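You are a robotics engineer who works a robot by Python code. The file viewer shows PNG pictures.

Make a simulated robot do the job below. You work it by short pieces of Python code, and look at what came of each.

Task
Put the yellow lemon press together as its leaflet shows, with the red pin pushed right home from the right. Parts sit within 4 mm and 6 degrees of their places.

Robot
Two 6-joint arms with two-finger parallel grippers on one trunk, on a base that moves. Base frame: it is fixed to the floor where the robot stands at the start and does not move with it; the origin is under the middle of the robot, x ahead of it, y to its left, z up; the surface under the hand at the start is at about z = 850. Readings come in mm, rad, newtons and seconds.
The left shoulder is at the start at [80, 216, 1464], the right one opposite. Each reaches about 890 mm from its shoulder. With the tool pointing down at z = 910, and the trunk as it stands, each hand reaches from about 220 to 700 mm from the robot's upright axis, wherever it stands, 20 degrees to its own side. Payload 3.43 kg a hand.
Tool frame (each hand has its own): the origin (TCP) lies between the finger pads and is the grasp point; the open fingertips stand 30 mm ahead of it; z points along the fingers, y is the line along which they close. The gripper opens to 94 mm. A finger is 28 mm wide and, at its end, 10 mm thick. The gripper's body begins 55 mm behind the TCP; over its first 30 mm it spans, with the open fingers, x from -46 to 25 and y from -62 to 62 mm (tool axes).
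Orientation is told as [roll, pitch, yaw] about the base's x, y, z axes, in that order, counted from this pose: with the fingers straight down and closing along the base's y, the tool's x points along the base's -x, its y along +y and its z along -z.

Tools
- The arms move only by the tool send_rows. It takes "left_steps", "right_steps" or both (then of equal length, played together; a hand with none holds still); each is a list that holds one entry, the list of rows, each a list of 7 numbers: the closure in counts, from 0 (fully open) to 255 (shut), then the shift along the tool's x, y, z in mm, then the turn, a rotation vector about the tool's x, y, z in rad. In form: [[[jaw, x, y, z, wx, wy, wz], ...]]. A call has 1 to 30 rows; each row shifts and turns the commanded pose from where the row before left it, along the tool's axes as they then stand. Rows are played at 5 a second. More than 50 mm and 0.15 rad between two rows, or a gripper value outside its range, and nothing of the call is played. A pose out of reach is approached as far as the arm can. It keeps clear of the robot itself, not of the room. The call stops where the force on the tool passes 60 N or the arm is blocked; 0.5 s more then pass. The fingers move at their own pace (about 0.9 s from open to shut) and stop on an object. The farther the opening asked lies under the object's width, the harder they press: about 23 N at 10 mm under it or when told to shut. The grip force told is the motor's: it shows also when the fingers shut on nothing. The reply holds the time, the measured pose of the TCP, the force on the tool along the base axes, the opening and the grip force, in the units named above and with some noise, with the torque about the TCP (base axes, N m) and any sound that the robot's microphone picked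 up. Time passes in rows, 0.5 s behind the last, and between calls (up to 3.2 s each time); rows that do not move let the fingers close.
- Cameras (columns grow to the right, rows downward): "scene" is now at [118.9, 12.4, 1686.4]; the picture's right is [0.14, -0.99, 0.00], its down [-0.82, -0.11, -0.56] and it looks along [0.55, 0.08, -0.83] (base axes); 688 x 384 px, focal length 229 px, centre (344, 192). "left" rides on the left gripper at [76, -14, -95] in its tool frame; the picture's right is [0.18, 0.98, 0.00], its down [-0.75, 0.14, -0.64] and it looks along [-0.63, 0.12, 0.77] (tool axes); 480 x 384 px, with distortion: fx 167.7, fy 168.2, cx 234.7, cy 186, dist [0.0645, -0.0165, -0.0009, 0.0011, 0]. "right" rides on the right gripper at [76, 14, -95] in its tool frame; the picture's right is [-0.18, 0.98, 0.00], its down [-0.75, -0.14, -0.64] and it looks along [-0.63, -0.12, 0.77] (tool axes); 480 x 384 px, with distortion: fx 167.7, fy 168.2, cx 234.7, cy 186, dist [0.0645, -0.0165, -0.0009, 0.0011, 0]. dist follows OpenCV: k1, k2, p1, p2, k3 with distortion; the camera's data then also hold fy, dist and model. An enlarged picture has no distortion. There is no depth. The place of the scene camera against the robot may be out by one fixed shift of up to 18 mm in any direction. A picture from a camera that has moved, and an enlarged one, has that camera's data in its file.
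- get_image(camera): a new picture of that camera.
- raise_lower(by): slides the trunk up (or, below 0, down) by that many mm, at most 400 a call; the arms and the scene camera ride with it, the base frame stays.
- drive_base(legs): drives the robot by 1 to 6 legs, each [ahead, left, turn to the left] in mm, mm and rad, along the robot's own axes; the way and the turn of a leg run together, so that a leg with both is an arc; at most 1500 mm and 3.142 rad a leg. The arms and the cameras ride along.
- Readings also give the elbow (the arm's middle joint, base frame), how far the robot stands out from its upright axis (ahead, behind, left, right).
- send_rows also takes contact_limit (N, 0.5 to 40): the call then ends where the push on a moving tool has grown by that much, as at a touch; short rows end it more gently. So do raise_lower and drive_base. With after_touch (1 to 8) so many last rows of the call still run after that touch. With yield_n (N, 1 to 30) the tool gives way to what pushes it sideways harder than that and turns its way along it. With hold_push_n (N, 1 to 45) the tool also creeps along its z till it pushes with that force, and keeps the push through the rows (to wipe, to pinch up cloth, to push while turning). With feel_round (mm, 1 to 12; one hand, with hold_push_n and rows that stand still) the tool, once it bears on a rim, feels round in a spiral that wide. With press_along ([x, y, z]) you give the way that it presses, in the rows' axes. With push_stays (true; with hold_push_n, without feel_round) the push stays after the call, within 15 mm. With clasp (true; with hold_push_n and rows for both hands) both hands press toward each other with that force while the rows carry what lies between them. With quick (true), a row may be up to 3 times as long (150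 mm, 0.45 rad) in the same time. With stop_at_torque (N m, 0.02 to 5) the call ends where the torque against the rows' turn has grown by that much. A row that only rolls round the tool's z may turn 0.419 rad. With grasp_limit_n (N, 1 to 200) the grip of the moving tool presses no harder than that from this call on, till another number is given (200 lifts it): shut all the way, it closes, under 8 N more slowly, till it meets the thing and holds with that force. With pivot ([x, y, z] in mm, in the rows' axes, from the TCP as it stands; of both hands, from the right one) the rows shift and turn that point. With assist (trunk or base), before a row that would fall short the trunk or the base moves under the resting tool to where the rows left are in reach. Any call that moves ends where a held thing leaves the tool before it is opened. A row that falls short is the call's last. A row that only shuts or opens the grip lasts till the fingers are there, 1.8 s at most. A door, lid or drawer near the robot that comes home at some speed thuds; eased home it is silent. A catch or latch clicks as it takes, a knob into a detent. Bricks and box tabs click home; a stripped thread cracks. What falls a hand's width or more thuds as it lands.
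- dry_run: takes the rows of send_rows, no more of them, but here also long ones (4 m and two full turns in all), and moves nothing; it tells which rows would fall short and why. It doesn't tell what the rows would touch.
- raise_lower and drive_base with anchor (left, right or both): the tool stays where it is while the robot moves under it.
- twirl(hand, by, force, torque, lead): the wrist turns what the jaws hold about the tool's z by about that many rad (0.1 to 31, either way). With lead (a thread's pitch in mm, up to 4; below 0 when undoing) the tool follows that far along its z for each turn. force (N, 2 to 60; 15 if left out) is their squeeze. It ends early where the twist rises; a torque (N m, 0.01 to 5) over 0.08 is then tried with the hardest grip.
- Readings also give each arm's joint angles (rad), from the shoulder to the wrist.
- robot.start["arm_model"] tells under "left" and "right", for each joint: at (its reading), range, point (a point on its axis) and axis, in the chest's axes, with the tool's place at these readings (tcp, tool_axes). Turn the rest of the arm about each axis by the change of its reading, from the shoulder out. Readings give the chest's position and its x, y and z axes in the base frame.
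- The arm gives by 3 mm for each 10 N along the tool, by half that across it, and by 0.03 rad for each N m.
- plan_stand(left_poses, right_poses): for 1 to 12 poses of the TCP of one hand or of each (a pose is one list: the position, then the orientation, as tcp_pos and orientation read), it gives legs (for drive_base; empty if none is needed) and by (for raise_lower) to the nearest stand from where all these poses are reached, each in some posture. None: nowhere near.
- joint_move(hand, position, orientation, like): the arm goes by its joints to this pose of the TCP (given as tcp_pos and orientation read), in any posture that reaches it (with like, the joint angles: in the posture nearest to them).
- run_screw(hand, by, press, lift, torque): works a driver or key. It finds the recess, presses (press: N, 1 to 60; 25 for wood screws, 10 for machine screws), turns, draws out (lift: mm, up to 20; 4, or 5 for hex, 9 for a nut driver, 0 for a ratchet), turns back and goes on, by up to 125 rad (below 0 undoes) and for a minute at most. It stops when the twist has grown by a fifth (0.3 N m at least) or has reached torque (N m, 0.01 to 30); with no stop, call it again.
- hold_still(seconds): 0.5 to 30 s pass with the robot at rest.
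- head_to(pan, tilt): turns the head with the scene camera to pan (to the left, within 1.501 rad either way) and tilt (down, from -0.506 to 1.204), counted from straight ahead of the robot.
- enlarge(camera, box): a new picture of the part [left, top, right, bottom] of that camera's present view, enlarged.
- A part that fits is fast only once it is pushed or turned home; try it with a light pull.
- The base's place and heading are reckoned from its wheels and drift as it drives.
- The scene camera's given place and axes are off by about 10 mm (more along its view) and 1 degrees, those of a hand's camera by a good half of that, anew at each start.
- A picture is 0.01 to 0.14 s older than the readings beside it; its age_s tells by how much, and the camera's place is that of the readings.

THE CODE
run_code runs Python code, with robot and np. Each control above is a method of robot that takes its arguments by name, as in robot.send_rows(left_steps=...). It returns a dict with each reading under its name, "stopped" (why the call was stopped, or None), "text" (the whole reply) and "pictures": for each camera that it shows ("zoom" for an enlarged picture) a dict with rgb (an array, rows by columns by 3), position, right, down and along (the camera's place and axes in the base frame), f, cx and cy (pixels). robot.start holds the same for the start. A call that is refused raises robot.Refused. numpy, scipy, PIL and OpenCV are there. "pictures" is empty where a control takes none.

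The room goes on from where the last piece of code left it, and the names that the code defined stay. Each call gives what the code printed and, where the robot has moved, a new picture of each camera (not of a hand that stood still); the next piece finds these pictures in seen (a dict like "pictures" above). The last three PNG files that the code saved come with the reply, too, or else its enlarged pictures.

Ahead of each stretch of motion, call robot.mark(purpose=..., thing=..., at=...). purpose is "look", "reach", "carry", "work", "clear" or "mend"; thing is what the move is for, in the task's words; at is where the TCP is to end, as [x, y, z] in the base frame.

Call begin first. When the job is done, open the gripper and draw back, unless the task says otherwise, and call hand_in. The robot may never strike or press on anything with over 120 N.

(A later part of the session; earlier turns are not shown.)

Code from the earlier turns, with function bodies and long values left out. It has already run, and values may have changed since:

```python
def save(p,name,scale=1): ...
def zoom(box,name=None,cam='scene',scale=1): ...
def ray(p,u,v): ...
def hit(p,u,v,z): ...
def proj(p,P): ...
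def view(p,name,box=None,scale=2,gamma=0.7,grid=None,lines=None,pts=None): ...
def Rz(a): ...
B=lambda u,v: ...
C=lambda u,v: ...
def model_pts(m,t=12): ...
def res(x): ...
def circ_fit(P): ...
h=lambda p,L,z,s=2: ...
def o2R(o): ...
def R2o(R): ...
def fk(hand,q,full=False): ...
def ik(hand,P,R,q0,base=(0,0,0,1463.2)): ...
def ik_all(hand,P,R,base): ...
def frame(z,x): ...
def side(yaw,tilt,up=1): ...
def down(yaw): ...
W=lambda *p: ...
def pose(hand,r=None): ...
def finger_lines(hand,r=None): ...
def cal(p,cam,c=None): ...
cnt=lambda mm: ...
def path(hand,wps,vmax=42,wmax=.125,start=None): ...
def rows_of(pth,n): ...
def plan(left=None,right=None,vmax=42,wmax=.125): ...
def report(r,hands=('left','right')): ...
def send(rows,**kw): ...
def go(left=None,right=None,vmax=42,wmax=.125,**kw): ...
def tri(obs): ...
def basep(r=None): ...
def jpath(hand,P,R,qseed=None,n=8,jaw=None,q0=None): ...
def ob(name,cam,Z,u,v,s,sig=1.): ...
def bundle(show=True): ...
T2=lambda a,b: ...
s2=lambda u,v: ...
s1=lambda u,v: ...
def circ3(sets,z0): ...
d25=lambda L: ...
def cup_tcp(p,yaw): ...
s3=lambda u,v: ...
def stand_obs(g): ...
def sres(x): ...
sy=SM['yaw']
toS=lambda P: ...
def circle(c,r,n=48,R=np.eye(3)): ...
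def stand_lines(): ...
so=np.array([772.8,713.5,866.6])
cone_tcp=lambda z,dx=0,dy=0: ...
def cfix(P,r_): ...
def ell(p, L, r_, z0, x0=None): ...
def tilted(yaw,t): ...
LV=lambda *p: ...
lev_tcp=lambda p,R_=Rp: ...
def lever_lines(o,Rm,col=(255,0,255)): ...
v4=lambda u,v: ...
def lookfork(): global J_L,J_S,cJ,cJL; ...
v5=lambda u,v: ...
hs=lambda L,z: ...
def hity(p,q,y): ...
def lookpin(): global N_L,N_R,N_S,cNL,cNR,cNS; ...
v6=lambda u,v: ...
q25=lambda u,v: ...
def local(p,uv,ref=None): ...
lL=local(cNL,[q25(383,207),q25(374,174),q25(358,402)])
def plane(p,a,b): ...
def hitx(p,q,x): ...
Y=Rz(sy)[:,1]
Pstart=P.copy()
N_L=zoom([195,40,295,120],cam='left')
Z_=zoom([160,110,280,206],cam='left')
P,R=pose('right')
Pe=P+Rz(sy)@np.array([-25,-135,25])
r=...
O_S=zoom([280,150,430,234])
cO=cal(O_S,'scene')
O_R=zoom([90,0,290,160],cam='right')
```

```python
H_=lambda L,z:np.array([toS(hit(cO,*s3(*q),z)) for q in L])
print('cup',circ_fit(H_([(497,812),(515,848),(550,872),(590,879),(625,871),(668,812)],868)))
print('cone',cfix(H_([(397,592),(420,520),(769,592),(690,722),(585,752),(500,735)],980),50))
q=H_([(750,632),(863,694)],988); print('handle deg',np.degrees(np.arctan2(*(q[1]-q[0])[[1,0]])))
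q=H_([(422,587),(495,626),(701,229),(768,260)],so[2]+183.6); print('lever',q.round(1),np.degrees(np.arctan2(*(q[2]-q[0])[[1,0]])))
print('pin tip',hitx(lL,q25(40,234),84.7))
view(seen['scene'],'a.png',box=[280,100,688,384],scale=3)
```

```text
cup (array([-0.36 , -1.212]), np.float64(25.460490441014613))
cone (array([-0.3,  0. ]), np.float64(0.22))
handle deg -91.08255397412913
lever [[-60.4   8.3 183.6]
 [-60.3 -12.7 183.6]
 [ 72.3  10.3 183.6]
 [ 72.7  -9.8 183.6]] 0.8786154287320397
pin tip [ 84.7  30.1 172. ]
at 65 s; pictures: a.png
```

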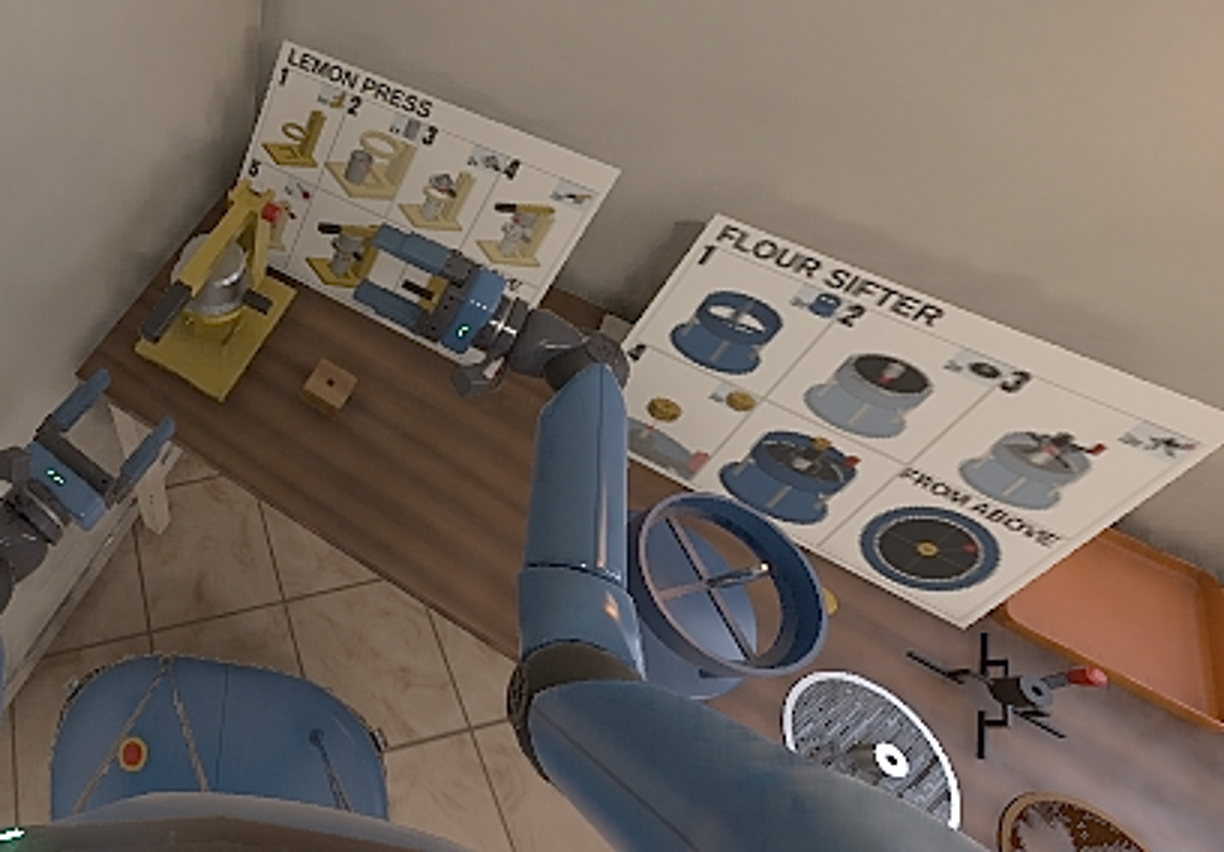

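Request:
hand_in()

```text
Handed in.
```

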